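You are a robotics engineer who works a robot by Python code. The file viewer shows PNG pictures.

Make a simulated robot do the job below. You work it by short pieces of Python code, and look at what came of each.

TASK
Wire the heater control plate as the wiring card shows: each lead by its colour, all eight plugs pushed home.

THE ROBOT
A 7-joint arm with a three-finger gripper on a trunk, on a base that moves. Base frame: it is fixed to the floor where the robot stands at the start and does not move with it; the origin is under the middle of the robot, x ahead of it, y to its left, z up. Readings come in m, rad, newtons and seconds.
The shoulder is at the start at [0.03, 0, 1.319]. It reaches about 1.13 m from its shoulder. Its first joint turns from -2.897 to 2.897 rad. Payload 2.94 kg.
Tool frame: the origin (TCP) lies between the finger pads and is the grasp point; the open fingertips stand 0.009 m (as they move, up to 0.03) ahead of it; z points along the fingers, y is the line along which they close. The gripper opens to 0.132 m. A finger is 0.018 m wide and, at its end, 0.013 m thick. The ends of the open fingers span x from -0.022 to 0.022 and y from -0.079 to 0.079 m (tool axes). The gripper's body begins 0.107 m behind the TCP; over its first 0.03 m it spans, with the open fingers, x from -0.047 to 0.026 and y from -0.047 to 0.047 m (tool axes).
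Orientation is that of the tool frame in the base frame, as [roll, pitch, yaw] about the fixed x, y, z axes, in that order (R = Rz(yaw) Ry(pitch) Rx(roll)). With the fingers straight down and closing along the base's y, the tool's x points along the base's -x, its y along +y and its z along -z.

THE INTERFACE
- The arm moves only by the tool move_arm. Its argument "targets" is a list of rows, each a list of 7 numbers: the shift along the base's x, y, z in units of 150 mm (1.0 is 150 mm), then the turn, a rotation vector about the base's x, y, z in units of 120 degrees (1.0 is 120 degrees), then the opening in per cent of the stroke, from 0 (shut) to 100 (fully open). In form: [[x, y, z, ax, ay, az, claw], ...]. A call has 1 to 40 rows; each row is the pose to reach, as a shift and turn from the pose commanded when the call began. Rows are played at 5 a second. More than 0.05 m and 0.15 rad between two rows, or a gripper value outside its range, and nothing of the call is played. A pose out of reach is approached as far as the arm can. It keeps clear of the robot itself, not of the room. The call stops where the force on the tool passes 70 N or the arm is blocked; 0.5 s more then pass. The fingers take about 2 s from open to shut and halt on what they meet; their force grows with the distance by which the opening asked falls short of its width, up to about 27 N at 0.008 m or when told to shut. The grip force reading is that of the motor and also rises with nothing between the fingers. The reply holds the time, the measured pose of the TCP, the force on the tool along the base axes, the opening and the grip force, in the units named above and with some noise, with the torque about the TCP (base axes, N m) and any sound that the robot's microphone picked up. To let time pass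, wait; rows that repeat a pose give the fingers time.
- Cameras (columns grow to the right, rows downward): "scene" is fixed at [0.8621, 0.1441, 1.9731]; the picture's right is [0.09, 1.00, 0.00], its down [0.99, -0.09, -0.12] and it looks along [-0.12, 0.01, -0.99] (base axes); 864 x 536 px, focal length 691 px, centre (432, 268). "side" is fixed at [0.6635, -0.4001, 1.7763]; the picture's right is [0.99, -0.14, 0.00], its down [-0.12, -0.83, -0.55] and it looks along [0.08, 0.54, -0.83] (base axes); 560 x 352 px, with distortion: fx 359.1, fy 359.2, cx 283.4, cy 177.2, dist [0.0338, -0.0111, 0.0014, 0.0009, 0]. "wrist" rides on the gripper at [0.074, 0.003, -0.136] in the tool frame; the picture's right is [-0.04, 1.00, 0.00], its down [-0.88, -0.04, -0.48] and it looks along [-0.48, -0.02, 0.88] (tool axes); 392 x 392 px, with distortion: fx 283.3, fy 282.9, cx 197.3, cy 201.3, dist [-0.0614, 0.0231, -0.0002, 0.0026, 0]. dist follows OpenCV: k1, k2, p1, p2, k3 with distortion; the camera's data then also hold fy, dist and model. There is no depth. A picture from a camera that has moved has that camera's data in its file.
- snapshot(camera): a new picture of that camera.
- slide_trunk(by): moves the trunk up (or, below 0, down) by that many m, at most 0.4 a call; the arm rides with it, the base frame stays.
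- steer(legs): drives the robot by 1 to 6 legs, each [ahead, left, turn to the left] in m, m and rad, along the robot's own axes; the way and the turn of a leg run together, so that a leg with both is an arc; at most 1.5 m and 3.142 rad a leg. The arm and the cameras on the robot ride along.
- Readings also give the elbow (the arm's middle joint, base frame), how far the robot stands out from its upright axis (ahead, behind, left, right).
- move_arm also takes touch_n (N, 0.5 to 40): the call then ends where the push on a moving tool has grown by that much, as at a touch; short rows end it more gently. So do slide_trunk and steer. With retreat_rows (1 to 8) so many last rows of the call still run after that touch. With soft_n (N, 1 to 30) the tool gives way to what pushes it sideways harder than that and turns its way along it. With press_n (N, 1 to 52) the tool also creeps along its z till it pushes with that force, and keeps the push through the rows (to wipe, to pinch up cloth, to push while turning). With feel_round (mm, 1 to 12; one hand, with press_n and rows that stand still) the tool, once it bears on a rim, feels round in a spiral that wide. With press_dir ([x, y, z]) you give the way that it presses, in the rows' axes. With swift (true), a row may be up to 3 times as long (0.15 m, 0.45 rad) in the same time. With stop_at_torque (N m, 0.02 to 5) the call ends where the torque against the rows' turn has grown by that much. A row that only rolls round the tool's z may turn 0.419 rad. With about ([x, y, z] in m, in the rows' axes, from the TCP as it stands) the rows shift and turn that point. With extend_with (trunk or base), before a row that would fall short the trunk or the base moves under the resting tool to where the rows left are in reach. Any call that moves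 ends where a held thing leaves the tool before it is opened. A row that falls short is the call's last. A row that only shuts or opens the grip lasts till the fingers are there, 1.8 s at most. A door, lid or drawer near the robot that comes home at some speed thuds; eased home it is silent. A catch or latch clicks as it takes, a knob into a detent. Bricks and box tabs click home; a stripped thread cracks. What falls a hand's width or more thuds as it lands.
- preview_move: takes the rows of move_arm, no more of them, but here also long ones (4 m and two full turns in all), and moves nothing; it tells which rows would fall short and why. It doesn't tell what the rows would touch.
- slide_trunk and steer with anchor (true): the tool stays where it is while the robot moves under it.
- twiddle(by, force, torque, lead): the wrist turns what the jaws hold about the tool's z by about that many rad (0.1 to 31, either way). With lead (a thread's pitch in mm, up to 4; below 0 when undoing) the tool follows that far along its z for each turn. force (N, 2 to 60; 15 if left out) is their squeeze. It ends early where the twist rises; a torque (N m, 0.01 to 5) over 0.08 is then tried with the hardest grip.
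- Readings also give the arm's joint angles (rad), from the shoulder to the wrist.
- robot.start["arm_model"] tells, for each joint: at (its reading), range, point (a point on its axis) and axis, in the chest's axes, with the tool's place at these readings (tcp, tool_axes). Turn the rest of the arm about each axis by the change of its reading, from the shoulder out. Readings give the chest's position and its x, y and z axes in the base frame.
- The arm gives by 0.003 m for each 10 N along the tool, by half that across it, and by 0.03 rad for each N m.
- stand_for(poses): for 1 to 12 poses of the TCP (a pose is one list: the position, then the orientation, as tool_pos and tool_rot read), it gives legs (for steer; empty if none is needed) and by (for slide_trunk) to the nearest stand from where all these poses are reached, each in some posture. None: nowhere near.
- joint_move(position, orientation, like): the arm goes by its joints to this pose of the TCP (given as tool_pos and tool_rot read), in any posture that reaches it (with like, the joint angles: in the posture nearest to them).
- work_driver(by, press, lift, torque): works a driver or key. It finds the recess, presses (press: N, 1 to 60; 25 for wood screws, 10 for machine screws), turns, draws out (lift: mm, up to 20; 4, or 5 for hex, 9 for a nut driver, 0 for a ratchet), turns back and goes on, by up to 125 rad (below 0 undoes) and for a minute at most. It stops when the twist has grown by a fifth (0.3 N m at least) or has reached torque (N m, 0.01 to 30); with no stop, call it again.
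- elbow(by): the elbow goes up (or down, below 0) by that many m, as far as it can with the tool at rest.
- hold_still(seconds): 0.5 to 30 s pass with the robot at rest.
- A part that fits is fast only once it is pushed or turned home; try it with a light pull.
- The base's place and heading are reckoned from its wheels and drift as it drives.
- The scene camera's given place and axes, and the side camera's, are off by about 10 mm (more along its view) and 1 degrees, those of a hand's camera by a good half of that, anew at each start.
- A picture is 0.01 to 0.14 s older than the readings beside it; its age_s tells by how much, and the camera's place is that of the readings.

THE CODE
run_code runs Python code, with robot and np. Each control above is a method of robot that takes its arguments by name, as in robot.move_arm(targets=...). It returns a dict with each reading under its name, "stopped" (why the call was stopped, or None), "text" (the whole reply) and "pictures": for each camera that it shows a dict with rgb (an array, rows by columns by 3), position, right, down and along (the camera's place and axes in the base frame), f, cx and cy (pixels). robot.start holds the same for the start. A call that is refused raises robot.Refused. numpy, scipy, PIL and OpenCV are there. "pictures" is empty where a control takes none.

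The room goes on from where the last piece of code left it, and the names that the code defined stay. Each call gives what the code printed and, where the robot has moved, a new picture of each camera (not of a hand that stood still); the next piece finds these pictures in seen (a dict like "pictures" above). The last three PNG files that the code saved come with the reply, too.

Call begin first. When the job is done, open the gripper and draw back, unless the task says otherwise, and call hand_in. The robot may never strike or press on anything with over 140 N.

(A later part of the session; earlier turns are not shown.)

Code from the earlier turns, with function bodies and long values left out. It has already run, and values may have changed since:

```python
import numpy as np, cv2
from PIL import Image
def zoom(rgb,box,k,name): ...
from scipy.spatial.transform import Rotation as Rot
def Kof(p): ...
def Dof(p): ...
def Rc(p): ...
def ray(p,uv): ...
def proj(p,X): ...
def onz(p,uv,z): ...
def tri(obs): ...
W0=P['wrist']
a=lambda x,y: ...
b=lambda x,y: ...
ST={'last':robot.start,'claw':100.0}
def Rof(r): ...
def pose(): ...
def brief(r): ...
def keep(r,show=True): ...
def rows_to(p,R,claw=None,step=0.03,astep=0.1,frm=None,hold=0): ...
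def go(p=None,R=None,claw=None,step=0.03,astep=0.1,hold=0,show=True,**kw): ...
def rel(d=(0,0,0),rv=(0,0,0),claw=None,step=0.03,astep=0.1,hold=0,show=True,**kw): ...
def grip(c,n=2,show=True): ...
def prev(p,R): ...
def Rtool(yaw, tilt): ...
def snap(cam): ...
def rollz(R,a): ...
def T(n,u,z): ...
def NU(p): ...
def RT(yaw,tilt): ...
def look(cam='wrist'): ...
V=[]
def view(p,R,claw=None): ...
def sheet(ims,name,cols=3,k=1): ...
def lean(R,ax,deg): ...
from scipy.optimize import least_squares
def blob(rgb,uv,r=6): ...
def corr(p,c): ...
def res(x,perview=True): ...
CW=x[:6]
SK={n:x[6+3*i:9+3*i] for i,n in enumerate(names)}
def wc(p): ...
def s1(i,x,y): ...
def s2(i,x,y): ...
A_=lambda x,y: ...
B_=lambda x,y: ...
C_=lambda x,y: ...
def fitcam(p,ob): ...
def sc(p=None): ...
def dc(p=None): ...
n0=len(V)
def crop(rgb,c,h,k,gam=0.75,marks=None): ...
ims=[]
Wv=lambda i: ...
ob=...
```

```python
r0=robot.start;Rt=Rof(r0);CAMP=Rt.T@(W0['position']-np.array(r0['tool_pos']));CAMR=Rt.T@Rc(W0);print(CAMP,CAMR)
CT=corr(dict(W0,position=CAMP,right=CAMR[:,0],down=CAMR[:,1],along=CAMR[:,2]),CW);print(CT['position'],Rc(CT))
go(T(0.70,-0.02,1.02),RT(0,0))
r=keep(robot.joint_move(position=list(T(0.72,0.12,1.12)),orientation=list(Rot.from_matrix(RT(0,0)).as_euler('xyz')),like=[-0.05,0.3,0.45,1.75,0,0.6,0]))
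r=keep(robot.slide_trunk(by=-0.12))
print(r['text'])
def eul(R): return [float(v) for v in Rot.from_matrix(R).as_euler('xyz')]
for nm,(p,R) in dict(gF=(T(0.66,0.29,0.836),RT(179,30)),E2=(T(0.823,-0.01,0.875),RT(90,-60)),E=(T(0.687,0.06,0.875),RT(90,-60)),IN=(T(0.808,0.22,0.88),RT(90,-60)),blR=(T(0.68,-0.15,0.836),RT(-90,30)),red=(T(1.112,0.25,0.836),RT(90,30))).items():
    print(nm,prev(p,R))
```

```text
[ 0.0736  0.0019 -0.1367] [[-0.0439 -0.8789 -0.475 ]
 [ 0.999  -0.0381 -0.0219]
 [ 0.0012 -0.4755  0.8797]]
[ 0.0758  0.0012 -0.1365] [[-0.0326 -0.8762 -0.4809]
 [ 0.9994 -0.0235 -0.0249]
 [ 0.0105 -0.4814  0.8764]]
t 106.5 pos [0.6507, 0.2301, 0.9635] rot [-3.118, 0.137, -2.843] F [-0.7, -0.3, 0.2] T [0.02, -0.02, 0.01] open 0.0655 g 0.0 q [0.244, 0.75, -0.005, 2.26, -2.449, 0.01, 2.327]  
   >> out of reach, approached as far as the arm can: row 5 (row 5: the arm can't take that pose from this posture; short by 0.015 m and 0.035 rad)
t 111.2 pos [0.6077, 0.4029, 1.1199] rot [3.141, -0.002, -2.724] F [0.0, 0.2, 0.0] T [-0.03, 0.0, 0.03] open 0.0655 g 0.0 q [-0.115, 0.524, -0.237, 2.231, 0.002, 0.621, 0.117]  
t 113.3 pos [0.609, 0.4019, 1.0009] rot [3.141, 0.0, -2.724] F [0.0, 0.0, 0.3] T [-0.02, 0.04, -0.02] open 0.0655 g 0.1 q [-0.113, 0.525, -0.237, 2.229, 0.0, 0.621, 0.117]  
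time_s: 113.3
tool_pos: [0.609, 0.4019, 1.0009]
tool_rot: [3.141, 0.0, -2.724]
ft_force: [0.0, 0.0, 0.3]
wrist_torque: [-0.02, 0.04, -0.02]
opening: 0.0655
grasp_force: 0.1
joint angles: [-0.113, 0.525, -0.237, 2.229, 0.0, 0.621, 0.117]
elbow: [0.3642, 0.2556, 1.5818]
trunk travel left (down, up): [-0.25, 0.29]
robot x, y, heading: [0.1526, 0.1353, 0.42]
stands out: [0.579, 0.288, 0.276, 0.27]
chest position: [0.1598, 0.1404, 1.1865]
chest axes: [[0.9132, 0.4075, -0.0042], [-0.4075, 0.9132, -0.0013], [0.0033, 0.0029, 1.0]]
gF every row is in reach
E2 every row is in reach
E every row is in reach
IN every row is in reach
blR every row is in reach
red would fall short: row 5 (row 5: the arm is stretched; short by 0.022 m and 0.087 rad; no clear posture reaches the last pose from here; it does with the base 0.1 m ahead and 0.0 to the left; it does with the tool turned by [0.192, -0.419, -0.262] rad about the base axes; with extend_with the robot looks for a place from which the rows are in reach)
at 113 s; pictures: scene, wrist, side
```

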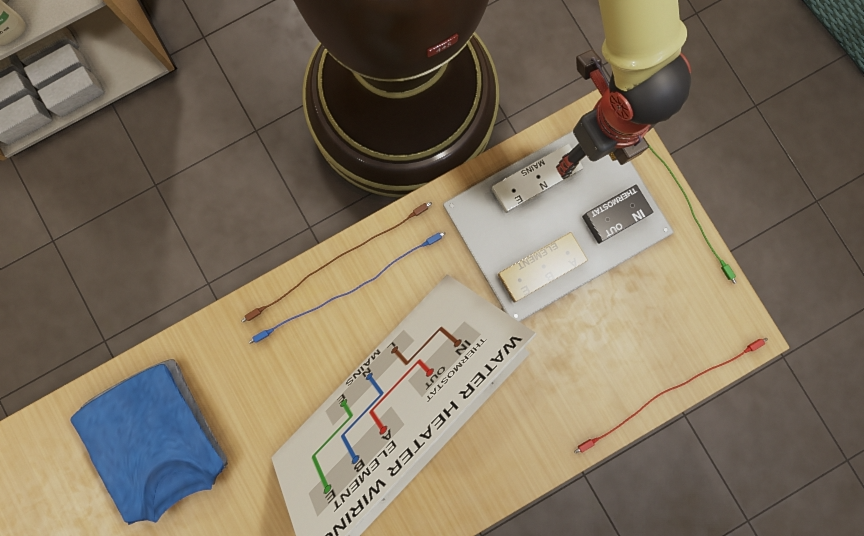

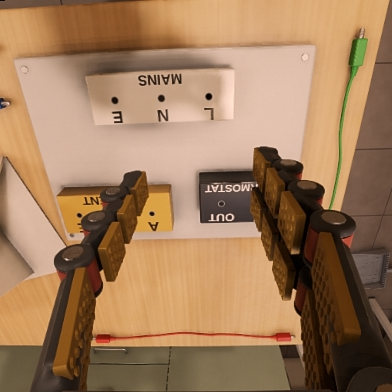

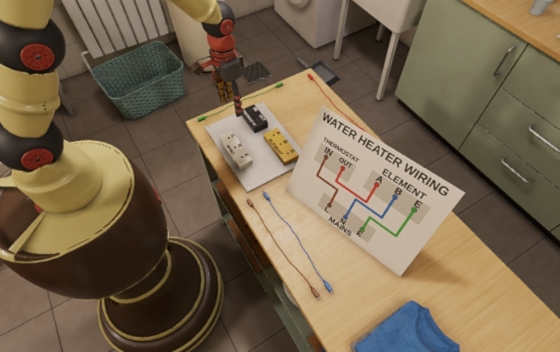

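```python
go(T(0.97,0.14,0.95),RT(0,0),claw=15,show=False)
a1=[];a2=[];a3=[]
for i in range(12):
    r=robot.hold_still(seconds=0.5);w=snap('wrist');a1.append(r['tool_pos']+r['tool_rot']);a2.append(np.r_[w['position'],w['along']]);a3.append((Rof(r).T@(w['position']-np.array(r['tool_pos'])),Rof(r).T@Rc(w)))
keep(r)
print(np.std(np.abs(a1),0),np.std(a2,0))
print(np.mean([a for a,_ in a3],0),np.std([a for a,_ in a3],0));print(np.mean([a for _,a in a3],0))
go(T(0.97,0.14,0.845),RT(0,0))
r=rel((0,0,-0.025),step=0.002,touch_n=2.0);print(r['text'])
r=keep(robot.hold_still(seconds=1));print(r['mean force'])
rel((0,0,0.03))
```

```text
t 121.6 pos [0.8297, 0.5219, 0.9486] rot [3.141, 0.0, -2.724] F [0.7, 0.4, 0.2] T [-0.01, 0.02, -0.03] open 0.02 g 0.0 q [-0.103, 1.04, -0.267, 1.421, 0.0, 0.942, 0.105]  
[0.0001 0.0001 0.0001 0.     0.     0.    ] [0.0001 0.0001 0.0001 0.0001 0.0001 0.0001]
[ 0.0739  0.0047 -0.1375] [0. 0. 0.]
[[-0.0428 -0.8784 -0.4759]
 [ 0.9991 -0.0374 -0.0207]
 [ 0.0004 -0.4764  0.8792]]
t 122.9 pos [0.8294, 0.5227, 0.8455] rot [3.141, -0.002, -2.724] F [0.7, 0.4, 0.5] T [-0.02, -0.01, -0.03] open 0.02 g 0.0 q [-0.103, 1.15, -0.197, 1.375, 0.0, 0.808, 0.106]  
t 125.5 pos [0.8293, 0.524, 0.8297] rot [3.141, 0.0, -2.724] F [-1.1, 0.4, 0.8] T [0.07, 0.03, 0.02] open 0.02 g 0.0 q [-0.105, 1.171, -0.187, 1.36, 0.0, 0.791, 0.106] STOP stopped in row 11: the force on the tool changed by as much as was asked; the commanded pose now lies on the row's line, as far along as the tool got
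time_s: 125.5
tool_pos: [0.8293, 0.524, 0.8297]
tool_rot: [3.141, 0.0, -2.724]
ft_force: [-1.1, 0.4, 0.8]
wrist_torque: [0.07, 0.03, 0.02]
opening: 0.02
grasp_force: 0.0
joint angles: [-0.105, 1.171, -0.187, 1.36, 0.0, 0.791, 0.106]
elbow: [0.5428, 0.3584, 1.3606]
joints allow a turn about the tool's z of: [2.793, -2.967]
trunk travel left (down, up): [-0.25, 0.29]
robot x, y, heading: [0.1526, 0.1353, 0.42]
stands out: [0.829, 0.288, 0.277, 0.27]
chest position: [0.1625, 0.1418, 1.1851]
chest axes: [[0.9132, 0.4075, -0.0069], [-0.4075, 0.9132, -0.0016], [0.0056, 0.0043, 1.0]]
stopped in row 11: the force on the tool changed by as much as was asked; the commanded pose now lies on the row's line, as far along as the tool got
t 126.5 pos [0.8292, 0.5238, 0.8299] rot [3.141, 0.0, -2.724] F [-0.2, 0.0, -0.3] T [0.02, -0.04, 0.01] open 0.02 g 0.1 q [-0.105, 1.169, -0.187, 1.361, 0.0, 0.791, 0.106]  
[-0.12, 0.06, 0.06]
t 127.2 pos [0.8272, 0.5232, 0.8574] rot [3.141, 0.0, -2.724] F [-0.1, 1.4, 0.3] T [0.01, 0.01, 0.01] open 0.02 g 0.0 q [-0.105, 1.127, -0.19, 1.377, 0.0, 0.82, 0.106]
at 127 s; pictures: scene, wrist, side
```

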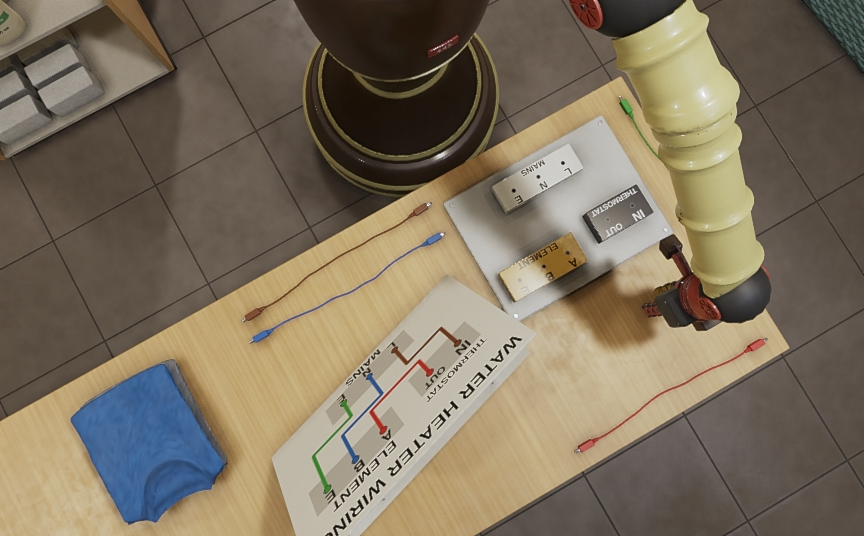

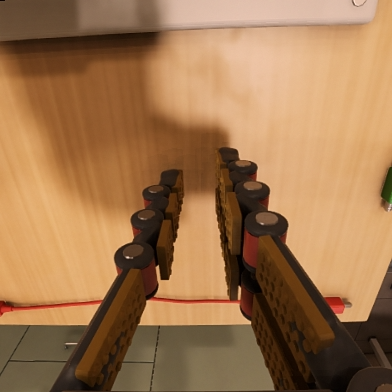

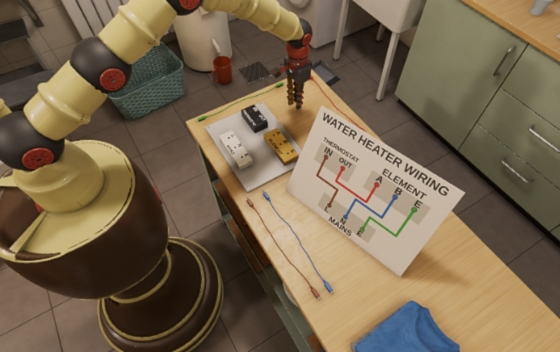

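```python
CH=[]
def state():
    r=robot.hold_still(seconds=0.5);keep(r,False);w=snap('wrist');p,R=pose()
    CH.append((p,R,w['position'].copy(),Rc(w)));return r,w
def show_ct():
    p,R,c,Rw=CH[-1];print('camtool',R.T@(c-p),Rot.from_matrix(CAMR.T@R.T@Rw).as_rotvec())
def touch(maxd=0.02,n=2.5,d=(0,0,-1),step=0.0015,show=True):
    r=rel(np.array(d)*maxd,step=max(step,maxd/39),touch_n=n,show=False);st=r['stopped']
    r=keep(robot.hold_still(seconds=0.8),False)
    if show: print('touch' if st else 'NO TOUCH',NU(r['tool_pos']),r['mean force'],r['wrist_torque'])
    return bool(st)
go(T(0.97,0.14,0.87),RT(0,30),show=False);state();show_ct()
go(T(0.97,0.14,0.845),RT(0,30),show=False);touch()
go(T(0.97,0.14,0.88),RT(0,30),show=False)
go(T(0.95,0.16,0.90),RT(90,0),show=False);state();show_ct()
go(T(0.95,0.16,0.84),RT(90,0),show=False);touch()
go(T(0.95,0.16,0.92),RT(90,0),show=False)
go(T(0.80,0.22,0.98),RT(135,0),show=False);state();show_ct()
go(T(0.70,0.27,0.95),RT(175,0),show=False);state();show_ct()
go(T(0.70,0.29,0.90),RT(179,30));state();show_ct()
```

```text
camtool [ 0.072   0.0024 -0.1365] [-0.0002  0.0051  0.0005]
touch [0.9715 0.1403 0.8356] [0.0, -0.05, 1.81] [0.05, 0.01, 0.01]
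camtool [ 0.0736  0.0036 -0.1372] [ 0.0011  0.0016 -0.0012]
touch [0.9491 0.1607 0.8289] [-0.17, -0.07, -0.14] [-0.04, 0.0, -0.03]
camtool [ 0.0754  0.0036 -0.1363] [-0.0011  0.0024 -0.001 ]
camtool [ 0.0726  0.0041 -0.1362] [-0.0006  0.0032 -0.0014]
t 153.5 pos [0.5213, 0.5491, 0.9] rot [3.136, 0.522, 0.399] F [-0.9, -0.2, -0.4] T [0.01, -0.01, -0.01] open 0.0203 g 0.1 q [-0.354, 0.873, -0.04, 1.689, 0.202, 1.112, -2.904]  
camtool [ 0.0739  0.0044 -0.1358] [-0.0017  0.0009  0.    ]
at 154 s; pictures: scene, wrist, side
```

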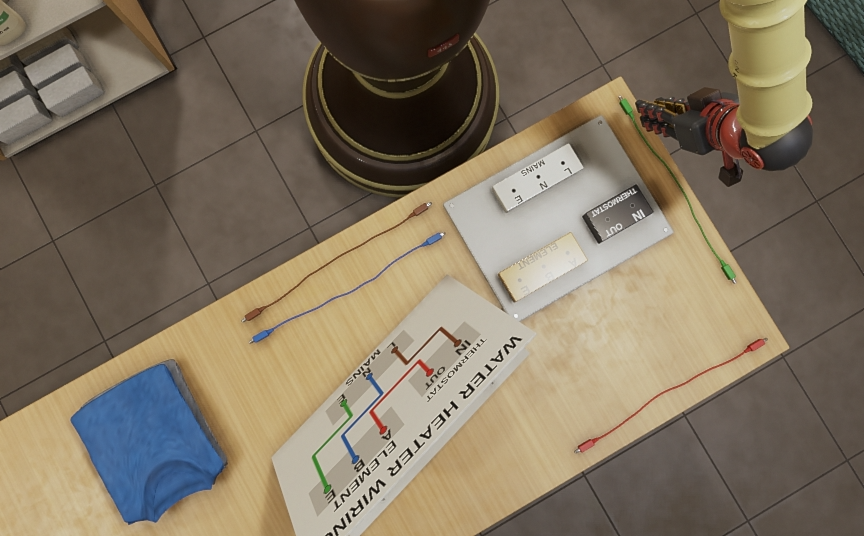

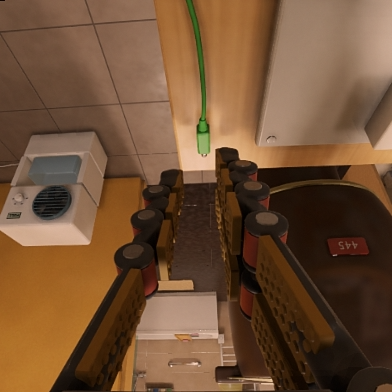

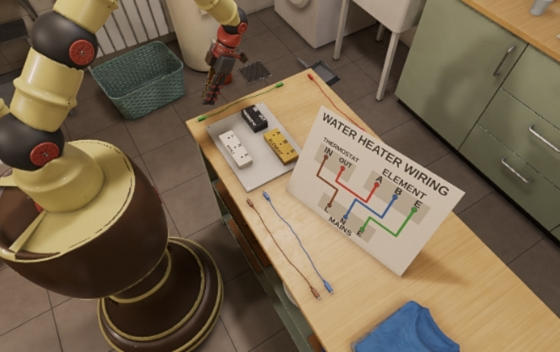

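```python
from scipy.optimize import minimize
CAMP=np.array([0.0737,0.0033,-0.1364]); CAMR0=CAMR@Rot.from_rotvec([-0.0004,0.0018,-0.0004]).as_matrix()
CT=corr(dict(W0,position=CAMP,right=CAMR0[:,0],down=CAMR0[:,1],along=CAMR0[:,2]),CW)
def tool_from_cam(w):
    R=Rc(w)@CAMR0.T; return np.array(w['position'])-R@CAMP,R
ZT=0.8005; TIP=0.0285
BL,BW=0.0128,0.0055
def plug_parts(c,Rp):
    # plug frame: x toward pin, z 'top'
    b=0.0005
    box=np.array([[sx*(BL-bx),sy*(BW-by),sz*(BW-bz)] for sx in(-1,1) for sy in(-1,1) for sz in(-1,1) for bx,by,bz in((0,b,b),(b,0,b),(b,b,0))])
    t=np.linspace(0,2*np.pi,12,endpoint=False)
    ring=lambda x,r:np.c_[np.full(12,x),r*np.cos(t),r*np.sin(t)]
    cone=np.vstack([ring(-BL,0.0036),ring(-BL-0.010,0.0024)])
    pin=np.vstack([ring(BL,0.0027),ring(BL+0.0075,0.0027),ring(BL+0.0093,0.0018),ring(BL+0.010,0.0005)])
    return [P_@Rp.T+c for P_ in(box,cone,pin)]
def hull(p,X): return cv2.convexHull(proj(p,X).astype(np.float32))[:,0]
def overlay(p,c,Rp,h=36,k=8,extra=None,ctr=None):
    ctr=proj(p,c)[0] if ctr is None else np.array(ctr);im=crop(p['rgb'],ctr,h,k);o=np.round(ctr).astype(int)-h
    f=lambda uv:np.round((np.array(uv)-o+.5)*k).astype(np.int32)
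    if Rp is not None:
        for X in plug_parts(c,Rp): cv2.polylines(im,[f(hull(p,X))],True,(255,255,0),1,cv2.LINE_AA)
        top=np.array([[BL,BW,BW],[BL,-BW,BW],[-BL,-BW,BW],[-BL,BW,BW]])@Rp.T+c
        cv2.polylines(im,[f(proj(p,top))],True,(255,255,255),1,cv2.LINE_AA)
    for X in (extra or []): cv2.polylines(im,[f(proj(p,X))],True,(0,255,255),1,cv2.LINE_AA)
    return im
def pads(op,p=np.zeros(3),R=np.eye(3),tip=None):
    tip=tip or TIP;out=[]
    for x0,x1,y in((-.009,.009,-op/2),(.004,.022,op/2),(-.022,-.004,op/2)):
        out.append(np.array([[x0,y,tip],[x1,y,tip],[x1,y,tip-.024],[x0,y,tip-.024]])@R.T+p)
    return out
def cmask(rgb,col):
    a=rgb.astype(float)+4;r,g,b=a[...,0],a[...,1],a[...,2]
    if col=='green': v=(g/r-0.85)/0.35
    if col=='blue': v=(b/r-0.7)/0.5
    if col=='red': v=(0.56-g/r)/0.2
    if col=='brown': v=np.minimum((0.62-g/r)/0.1,(b/g-0.50)/0.1)
    return np.clip(v,0,1)
def sdf(poly,pts):
    d=np.full(len(pts),-1e9);n=len(poly);ar=cv2.contourArea(poly,True)
    for i in range(n):
        e=poly[(i+1)%n]-poly[i];L=np.hypot(*e)
        if L<1e-6: continue
        d=np.maximum(d,((pts-poly[i])@np.array([e[1],-e[0]]))/L*np.sign(ar))
    return d
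def Rflat(yaw): return Rot.from_euler('z',24+yaw,degrees=True).as_matrix()
def fit_plug(p,col,mk,x0,scale,h=34):
    c,Rp=mk(np.array(x0));ctr=np.round(proj(p,c)[0]).astype(int);H_,W_=p['rgb'].shape[:2]
    yy,xx=np.mgrid[max(0,ctr[1]-h):min(H_,ctr[1]+h),max(0,ctr[0]-h):min(W_,ctr[0]+h)]
    M=cmask(p['rgb'],col)[yy,xx].ravel();pts=np.c_[xx.ravel(),yy.ravel()].astype(float)
    def f(x,s):
        c,Rp=mk(np.array(x0)+x*scale);b,cn,pin=plug_parts(c,Rp)
        d=np.minimum(sdf(hull(p,b),pts),sdf(hull(p,cn),pts));dp=sdf(hull(p,pin),pts)
        m=1/(1+np.exp(np.clip(d/s,-30,30)));wp=1/(1+np.exp(np.clip(-dp/s,-30,30)))
        return -np.sum(m*(M-0.5)*wp)
    x=np.zeros(len(x0))
    for s in(2.0,0.5):
        x=minimize(f,x,args=(s,),method='Nelder-Mead',options=dict(initial_simplex=np.vstack([x,x+np.eye(len(x))*s]),xatol=0.03,fatol=0.03)).x
    return np.array(x0)+x*scale
def fit_flat(p,col,n,u,yaw,z=None,h=34):
    z=(z or ZT)+BW;mk=lambda x:(T(x[0],x[1],z),Rflat(x[2]))
    x=fit_plug(p,col,mk,[n,u,yaw],np.array([.0015,.0015,3]),h);return x,mk(x)
r,w=state();p=wc(w)
print(NU(onz(p,(204,137),ZT+BW)))
x,(c,Rp)=fit_flat(p,'green',0.648,0.29,180);print(x)
pt,Rt=tool_from_cam(w)
sheet([overlay(p,c,Rp,50,8,pads(0.0203,pt,Rt),ctr=(200,160))],'a.png',1)
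```

```text
[0.6544 0.2851 0.806 ]
[  0.6523   0.2861 179.6027]
at 155 s; pictures: scene, wrist, side, a.png
```

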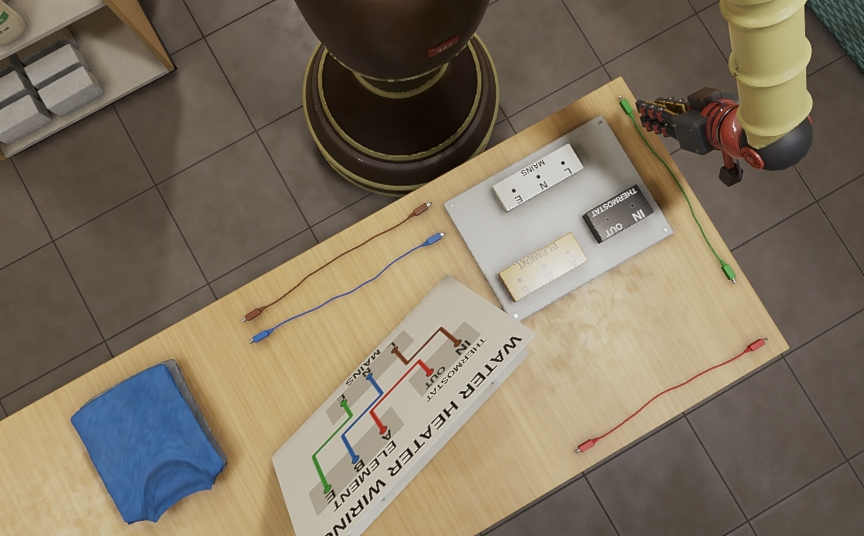

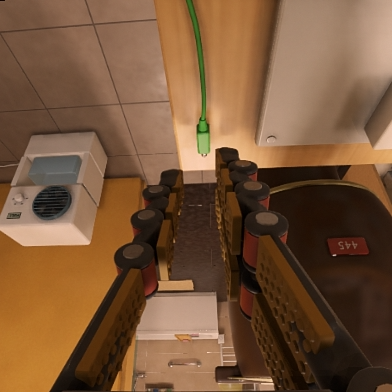

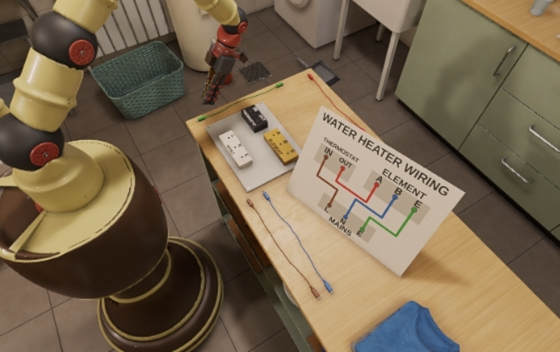

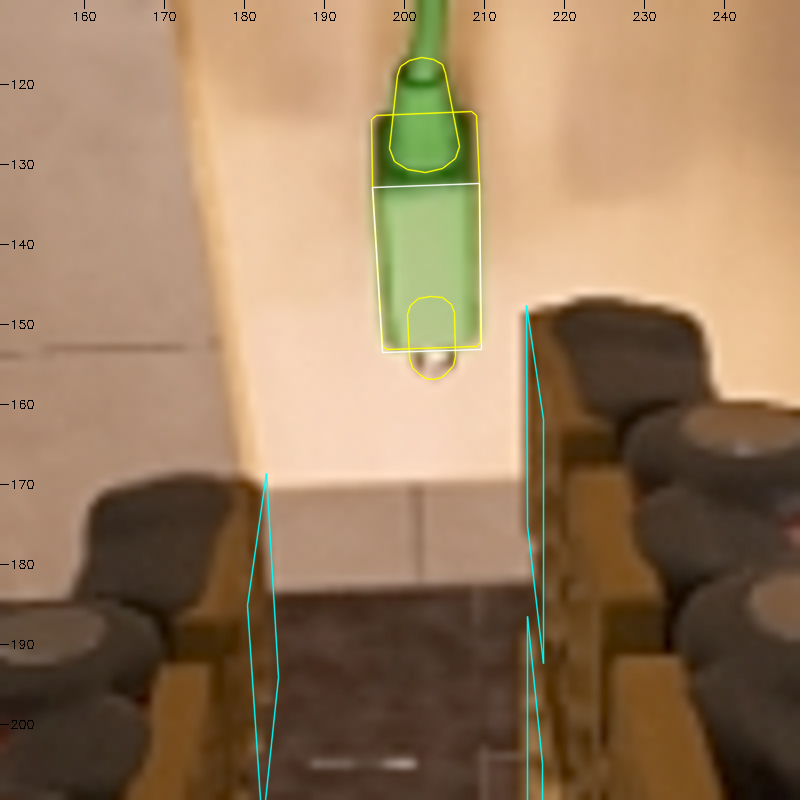

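```python
def true_pose():
    r,w=state();return tool_from_cam(w)+(w,)
def servo(p,R,tol=0.0004,atol=0.006,it=4,step=0.02,**kw):
    # bring the camera-derived tool pose to (p,R) with relative moves
    for i in range(it):
        pt,Rt,w=true_pose();dp=p-pt;rv=Rot.from_matrix(R@Rt.T).as_rotvec()
        if np.linalg.norm(dp)<tol and np.linalg.norm(rv)<atol: return pt,Rt,w
        r=rel(dp,rv,step=step,astep=0.08,show=False,**kw)
        if r['stopped']: print('STOP',r['stopped']);break
    return true_pose()
def grasp_pose(c,yaw,tilt=30,ac=-0.010,clear=0.0,zs=None):
    R=RT(yaw,tilt);a=Rflat(yaw)[:,0]
    corner=R@np.array([0.009,0,TIP-0.0008]);low=R@np.array([0.022,0,TIP])
    p=c+a*(ac-corner@a);p[2]=(zs or ZT)-low[2]+clear
    return p,R
def show_grasp(w,c,Rp,name='a.png',op=None):
    pt,Rt=tool_from_cam(w);op=op or ST['last']['opening']
    sheet([overlay(wc(w),c,Rp,50,8,pads(op,pt,Rt),ctr=(200,160))],name,1)
grip(17,2)
pg,Rg=grasp_pose(c,x[2],clear=0.020)
pt,Rt,w=servo(pg,Rg,tol=0.001);print(NU(pt-pg))
x,(c,Rp)=fit_flat(wc(w),'green',*x);print(x)
pg,Rg=grasp_pose(c,x[2],clear=0.004)
pt,Rt,w=servo(pg,Rg);print(NU(pt-pg))
x,(c,Rp)=fit_flat(wc(w),'green',*x);print(x)
show_grasp(w,c,Rp);brief(ST['last'])
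```

```text
t 155.8 pos [0.5217, 0.5481, 0.899] rot [-3.141, 0.518, 0.401] F [0.1, 0.3, 1.1] T [-0.04, 0.0, -0.01] open 0.0217 g 0.0 q [-0.353, 0.873, -0.04, 1.689, 0.206, 1.11, -2.909]  
[ 0.0006 -0.0005  0.0002]
[  0.653    0.2862 179.434 ]
[-0.0003 -0.0003 -0.0008]
[  0.6548   0.2871 178.5589]
t 165.3 pos [0.4937, 0.5327, 0.8392] rot [3.132, 0.524, 0.405] F [0.7, -0.7, -0.4] T [0.0, 0.0, 0.02] open 0.0217 g 0.0 q [-0.37, 0.911, 0.024, 1.723, 0.22, 0.986, -2.93]
at 165 s; pictures: scene, wrist, side, a.png
```

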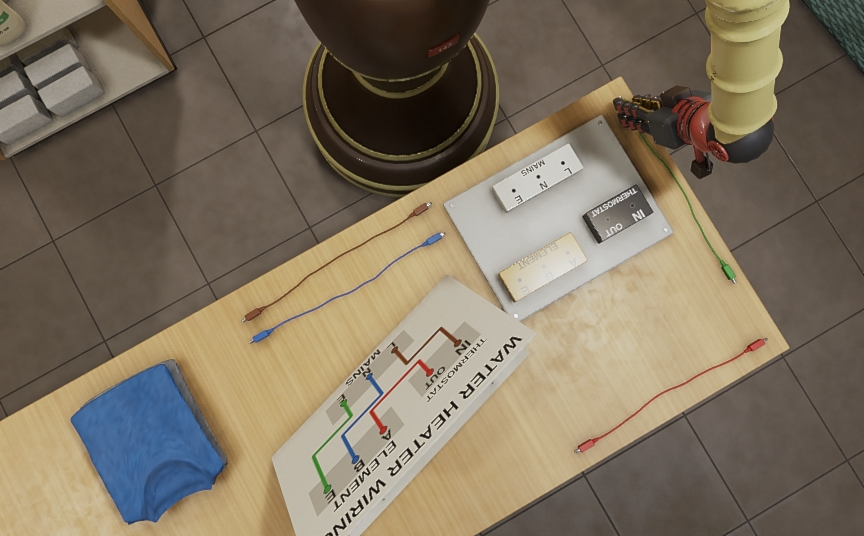

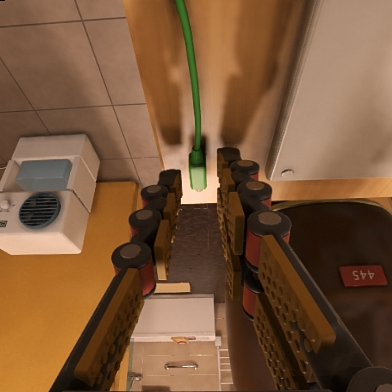

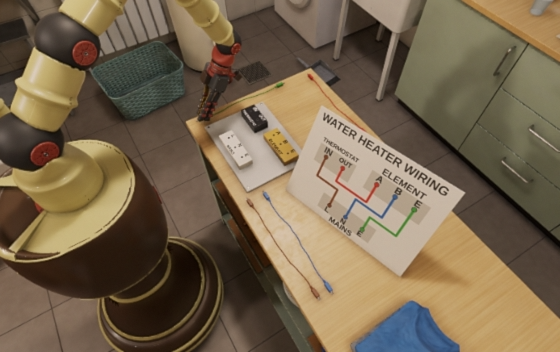

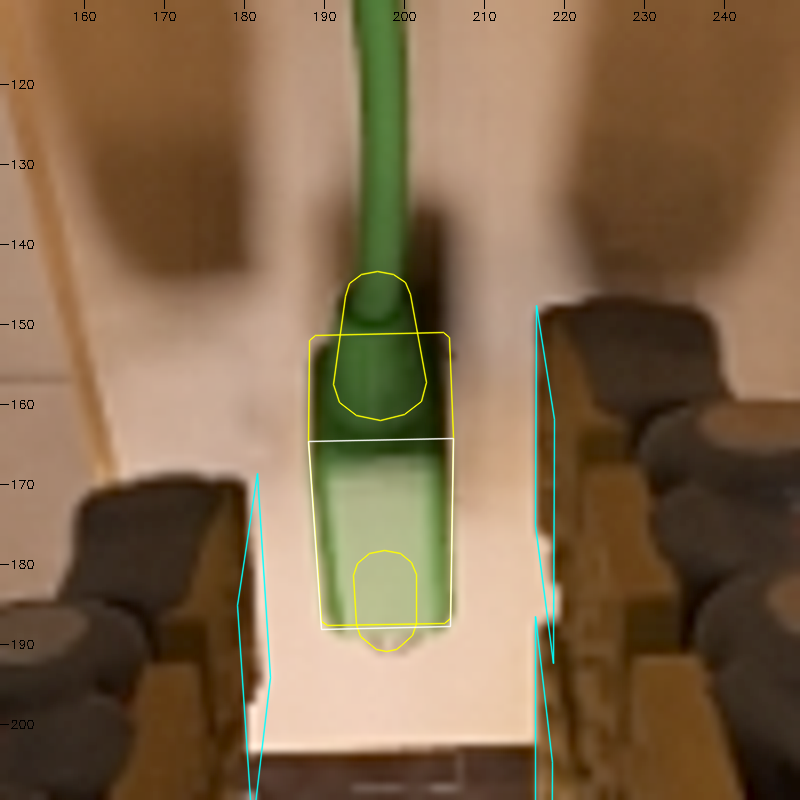

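```python
c=T(0.6533,0.2868,ZT+BW);Rp=Rflat(179.3)
touch(0.007,n=2.0,step=0.001)
pt,Rt,w=true_pose();pg,Rg=grasp_pose(c,179.3);print('err',NU(pt-pg))
r=grip(4,3);r=keep(robot.hold_still(seconds=0.6));print(r['mean force'])
pt,Rt,w=true_pose();w1=w
held=(Rt.T@(c-pt),Rt.T@Rp);held[0][1]=0;print(held)
rel((0,0,0.02),step=0.005)
pt,Rt,w=true_pose();brief(ST['last'])
def ctp(w): return dict(CT,rgb=w['rgb'])
sheet([overlay(ctp(q),held[0],held[1],50,8,pads(ST['last']['opening']),ctr=(200,160)) for q in(w1,w)],'a.png',2)
```

```text
touch [0.668  0.2854 0.8362] [-0.36, -0.05, -0.02] [0.0, -0.02, 0.0]
err [-0.0008  0.0005  0.0003]
t 169.7 pos [0.4945, 0.5331, 0.8346] rot [-3.139, 0.521, 0.41] F [-0.3, -0.1, 0.0] T [0.05, 0.01, -0.01] open 0.0112 g 15.2 q [-0.367, 0.913, 0.028, 1.721, 0.225, 0.976, -2.939]  
t 170.2 pos [0.4945, 0.5331, 0.8346] rot [-3.139, 0.521, 0.41] F [0.4, 0.1, -0.5] T [-0.01, 0.03, -0.01] open 0.0112 g 15.7 q [-0.367, 0.913, 0.028, 1.721, 0.225, 0.976, -2.939]  
[0.18, 0.16, -0.13]
(array([0.0023, 0.    , 0.0325]), array([[-0.8667, -0.003 , -0.4988],
       [-0.0025,  1.    , -0.0016],
       [ 0.4988, -0.0002, -0.8667]]))
t 172.0 pos [0.494, 0.5323, 0.8565] rot [-3.139, 0.521, 0.41] F [0.4, 0.0, -0.3] T [0.0, 0.0, 0.01] open 0.0112 g 15.9 q [-0.368, 0.88, 0.023, 1.737, 0.222, 1.0, -2.932]  
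t 172.5 pos [0.4944, 0.5324, 0.8569] rot [-3.138, 0.521, 0.41] F [1.1, 0.2, -0.5] T [0.0, -0.03, 0.01] open 0.0112 g 16.0 q [-0.368, 0.878, 0.023, 1.737, 0.222, 1.0, -2.932]
at 173 s; pictures: scene, wrist, side, a.png
```

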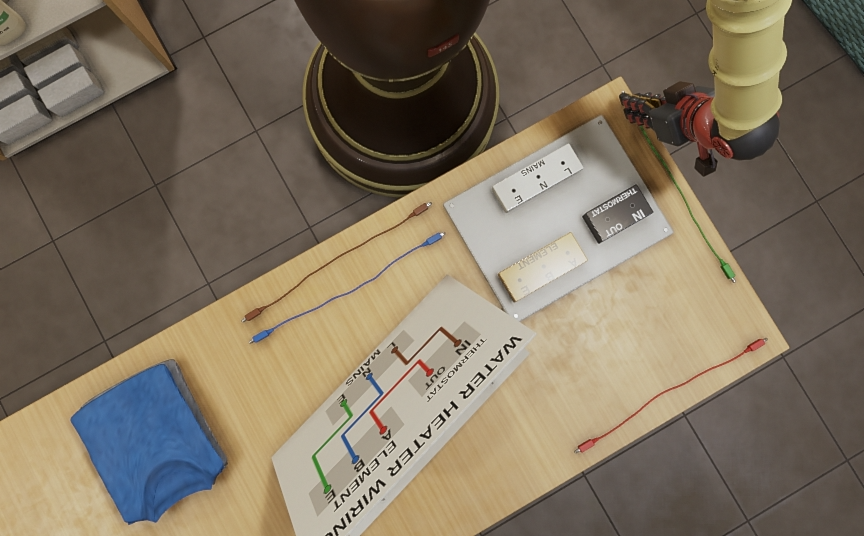

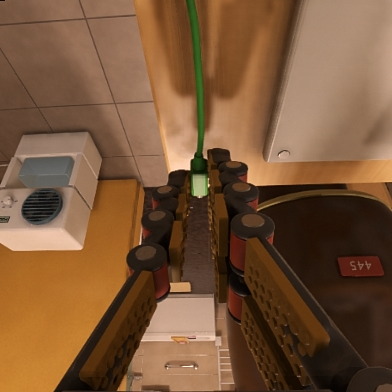

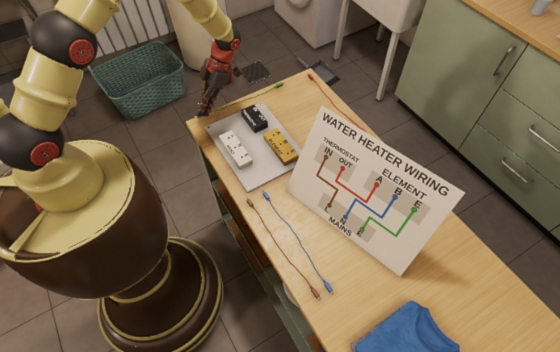

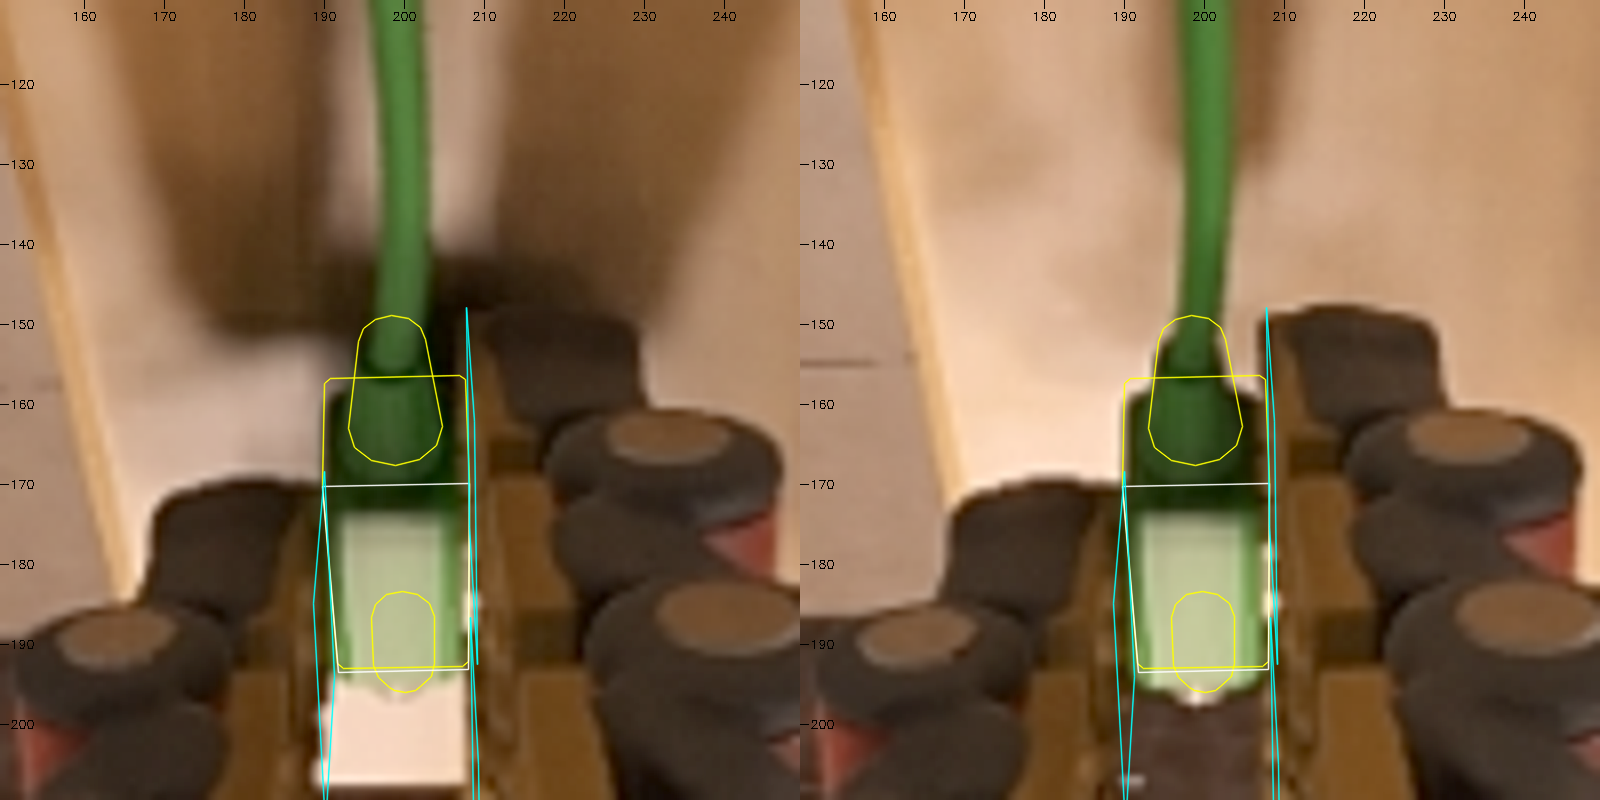

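```python
def tcp_for(tip_t,X,R): return np.array(X)-R@tip_t
def held_tip(held): return held[0]+held[1][:,0]*(BL+0.0098)
held=(held[0]+np.array([-0.0013,0,0.0005]),held[1])
tt=held_tip(held);print(tt)
go(tcp_for(tt,T(0.70,0.28,0.90),RT(179,10)),RT(179,10),step=0.015,astep=0.06)
go(tcp_for(tt,T(0.78,0.24,0.92),RT(150,-20)),RT(150,-20),step=0.015,astep=0.06)
```

```text
[-0.0186 -0.0001  0.0443]
t 174.4 pos [0.5497, 0.5511, 0.9397] rot [3.132, 0.181, 0.403] F [-0.6, -0.2, -0.1] T [-0.02, 0.0, 0.0] open 0.0112 g 15.3 q [-0.38, 0.651, 0.003, 1.852, 0.087, 0.799, -2.812]  
t 177.5 pos [0.6174, 0.5358, 0.9677] rot [-3.136, -0.354, -0.105] F [-0.1, 0.2, 1.1] T [-0.01, -0.01, -0.02] open 0.0112 g 15.6 q [-0.436, 0.473, 0.11, 1.991, -0.707, 0.447, -1.555]
at 178 s; pictures: scene, wrist, side
```

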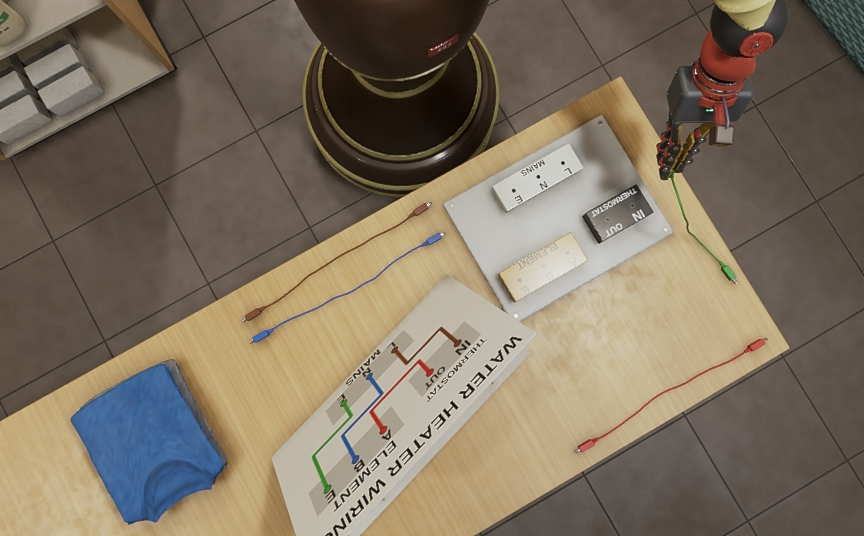

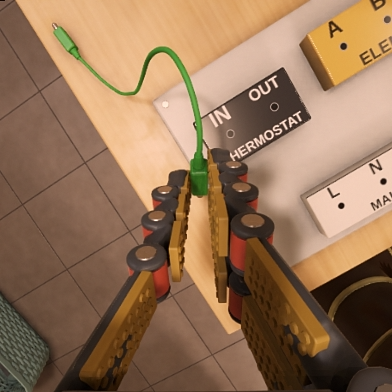

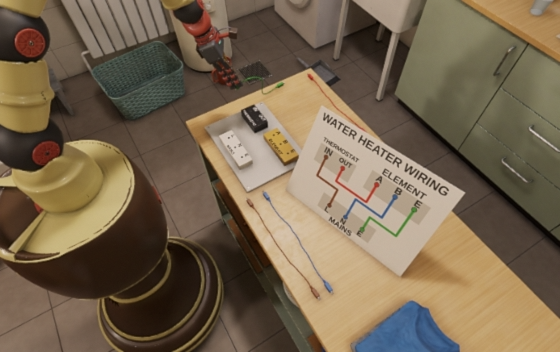

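```python
go(tcp_for(tt,T(0.86,0.12,0.91),RT(120,-45)),RT(120,-45),step=0.012,astep=0.06)
go(tcp_for(tt,T(0.86,0.02,0.89),RT(100,-60)),RT(100,-60),step=0.012,astep=0.06)
Rin=RT(90,-60)
go(tcp_for(tt,SK['E2']+[0,0,0.03],Rin),Rin,step=0.01,astep=0.06)
pt,Rt,w=true_pose();print(NU(pt+Rt@tt),Rt@held[1][:,0])
def circ(X,r=0.0033): t=np.linspace(0,2*np.pi,16);return X+np.c_[r*np.cos(t),r*np.sin(t),0*t]
def show_ins(w,name='a.png',h=50,k=10,ctr=(200,180),ret=False):
    pt,Rt=tool_from_cam(w);im=overlay(wc(w),pt+Rt@held[0],Rt@held[1],h,k,[circ(SK[s]) for s in('E','N','L','E2','B','A','OUT','IN') if np.linalg.norm(SK[s]-pt)<0.12],ctr=ctr)
    if ret: return im
    sheet([im],name,1)
show_ins(w,h=70,k=7,ctr=(200,200))
```

```text
t 180.4 pos [0.7225, 0.4696, 0.9557] rot [-3.138, -0.782, -0.628] F [0.2, 0.1, -0.6] T [-0.02, 0.02, 0.0] open 0.0112 g 15.1 q [-0.421, 0.625, 0.225, 1.758, -1.173, 0.864, -0.719]  
t 182.5 pos [0.7593, 0.3919, 0.9275] rot [3.139, -1.045, -0.985] F [0.0, -0.6, -0.1] T [0.01, -0.01, 0.01] open 0.0112 g 15.9 q [-0.351, 0.834, 0.237, 1.562, -1.15, 1.199, -0.532]  
t 184.4 pos [0.7558, 0.3307, 0.906] rot [3.138, -1.053, -1.145] F [-0.4, 0.1, 0.1] T [0.03, -0.01, -0.03] open 0.0112 g 15.5 q [-0.269, 0.857, 0.258, 1.559, -1.103, 1.222, -0.476]  
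[ 0.8255 -0.0381  0.8687] [ 0.004  -0.0036 -1.    ]
at 185 s; pictures: scene, wrist, side, a.png
```

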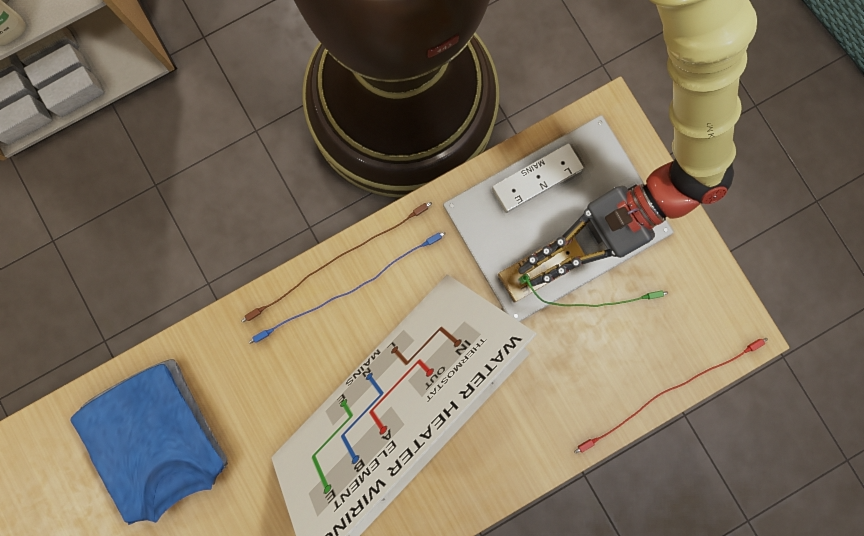

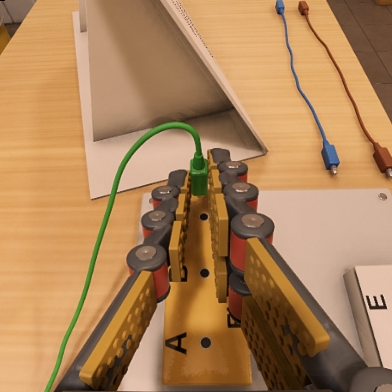

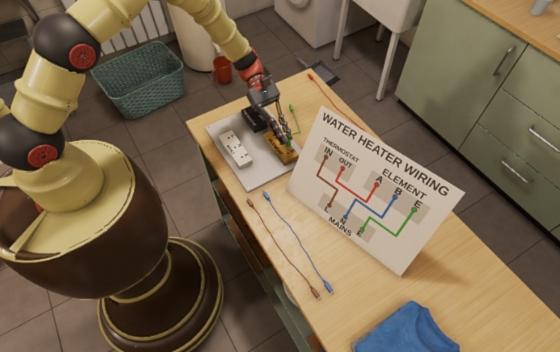

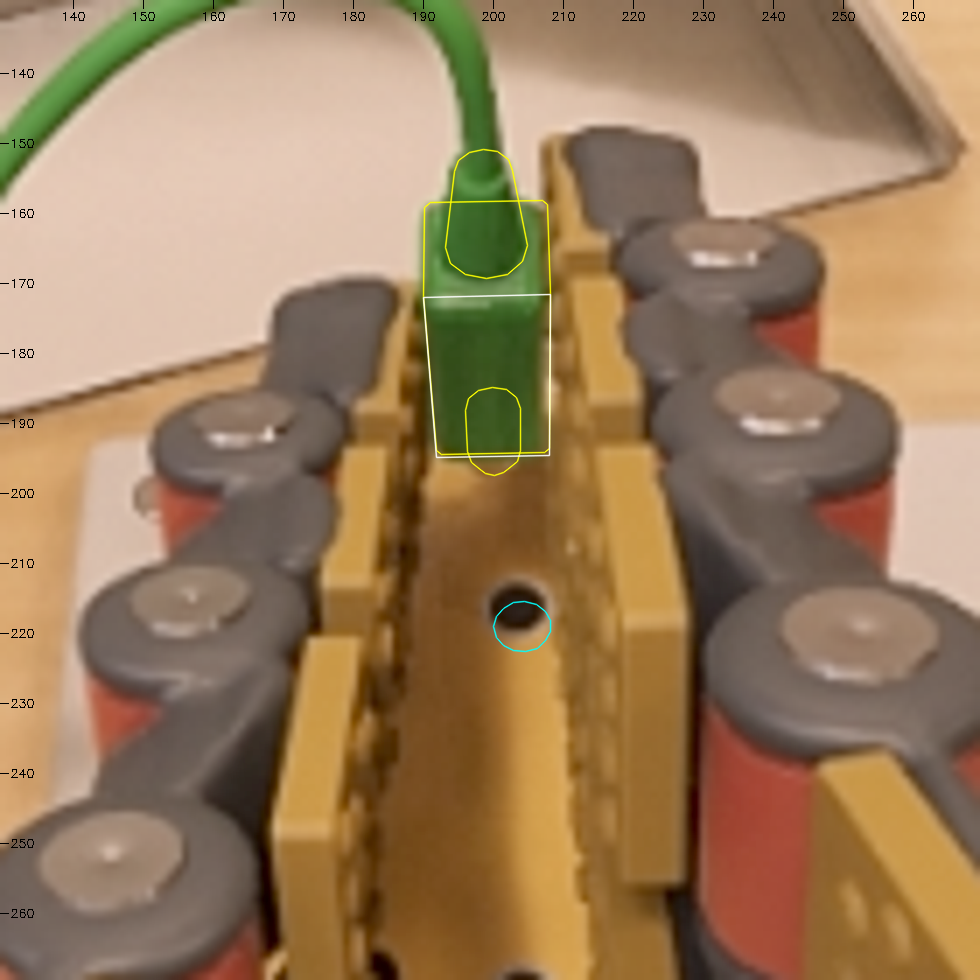

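```python
def hole_px(p,X,rad=0.0032,search=6,ringy=False):
    # template match of a dark disc (or bright ring) around predicted place, sub-pixel
    g=p['rgb'].astype(float).mean(2);u0=proj(p,X)[0]
    if not(12<u0[0]<380 and 12<u0[1]<380): return None,0
    from scipy.ndimage import map_coordinates
    t=np.linspace(0,2*np.pi,24,endpoint=False);ring=lambda r:proj(p,X+np.c_[r*np.cos(t),r*np.sin(t),0*t])-u0
    samp=lambda P_,d:map_coordinates(g,[(P_+u0+d)[:,1],(P_+u0+d)[:,0]],order=1,mode='nearest')
    a_,b_,c_=ring(rad*0.72),ring(rad*1.28),ring(rad*1.7);r_=ring(rad*1.08)
    def sc_(d):
        i=samp(a_,d)
        if ringy: v=samp(r_,d)-0.5*(samp(a_*0.85,d)+samp(c_,d))
        else: v=samp(b_,d)-i
        return np.mean(v)-0.5*np.std(v)
    best=max(((sc_(np.array([dx,dy])),dx,dy) for dx in np.arange(-search,search+.1,1) for dy in np.arange(-search,search+.1,1)))
    s=minimize(lambda d:-sc_(d),best[1:],method='Nelder-Mead',options=dict(initial_simplex=np.array(best[1:])+np.array([[0,0],[.5,0],[0,.5]]),xatol=0.02))
    return u0+s.x,-s.fun
def relocate(w,socks,verbose=True,minsc=8,sp=0.0012):
    p=wc(w);ob=[]
    for s in socks:
        uv,q=hole_px(p,SK[s],ringy=s in('IN','OUT'))
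        if uv is not None and q>minsc: ob.append((SK[s],uv))
        if verbose and uv is not None: print('  ',s,np.round(uv,1),np.round(uv-proj(p,SK[s])[0],1),round(q))
    if not ob: return w
    f=lambda c:np.concatenate([((proj(wc(corr(w,c)),[a for a,_ in ob])-np.array([b for _,b in ob]))/0.3).ravel(),c/np.array([sp]*3+[.003]*3)])
    s=least_squares(f,np.zeros(6),x_scale=1e-3);return corr(w,s.x)
def align(sock,hgt,socks,R=None,it=4,tol=0.0004,off=(0,0,0)):
    for i in range(it+1):
        r,w=state();w=relocate(w,socks,verbose=(i==0));pt,Rt=tool_from_cam(w);tip=pt+Rt@held_tip(held)
        d=SK[sock]+[0,0,hgt]+np.array(off)-tip;print('err',NU(-d)*1000)
        if (np.linalg.norm(d[:2])<tol and abs(d[2])<0.0012) or i==it: break
        r=rel(d,step=0.005,show=False)
    return w
w=align('E2',0.016,['E2','B','A'])
w=align('E2',0.009,['E2','B','A'])
show_ins(w)
```

```text
E2 [203.4 216.5] [-0.7 -2.3] 65
   B [204.4 272.5] [-0.5 -2.5] 74
   A [205.2 342. ] [-0.8 -2.7] 73
err [ 2.062  -0.8133 14.3702]
err [-0.0032  0.3886 -0.2069]
   E2 [200.7 206.2] [-0.5 -0.7] 36
   B [201.  264.4] [-0.9 -0.8] 55
   A [201.5 337.6] [-1.2 -1.2] 81
err [-0.0062  0.414   6.8364]
err [-0.2499 -0.0278 -0.383 ]
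at 189 s; pictures: scene, wrist, side, a.png
```

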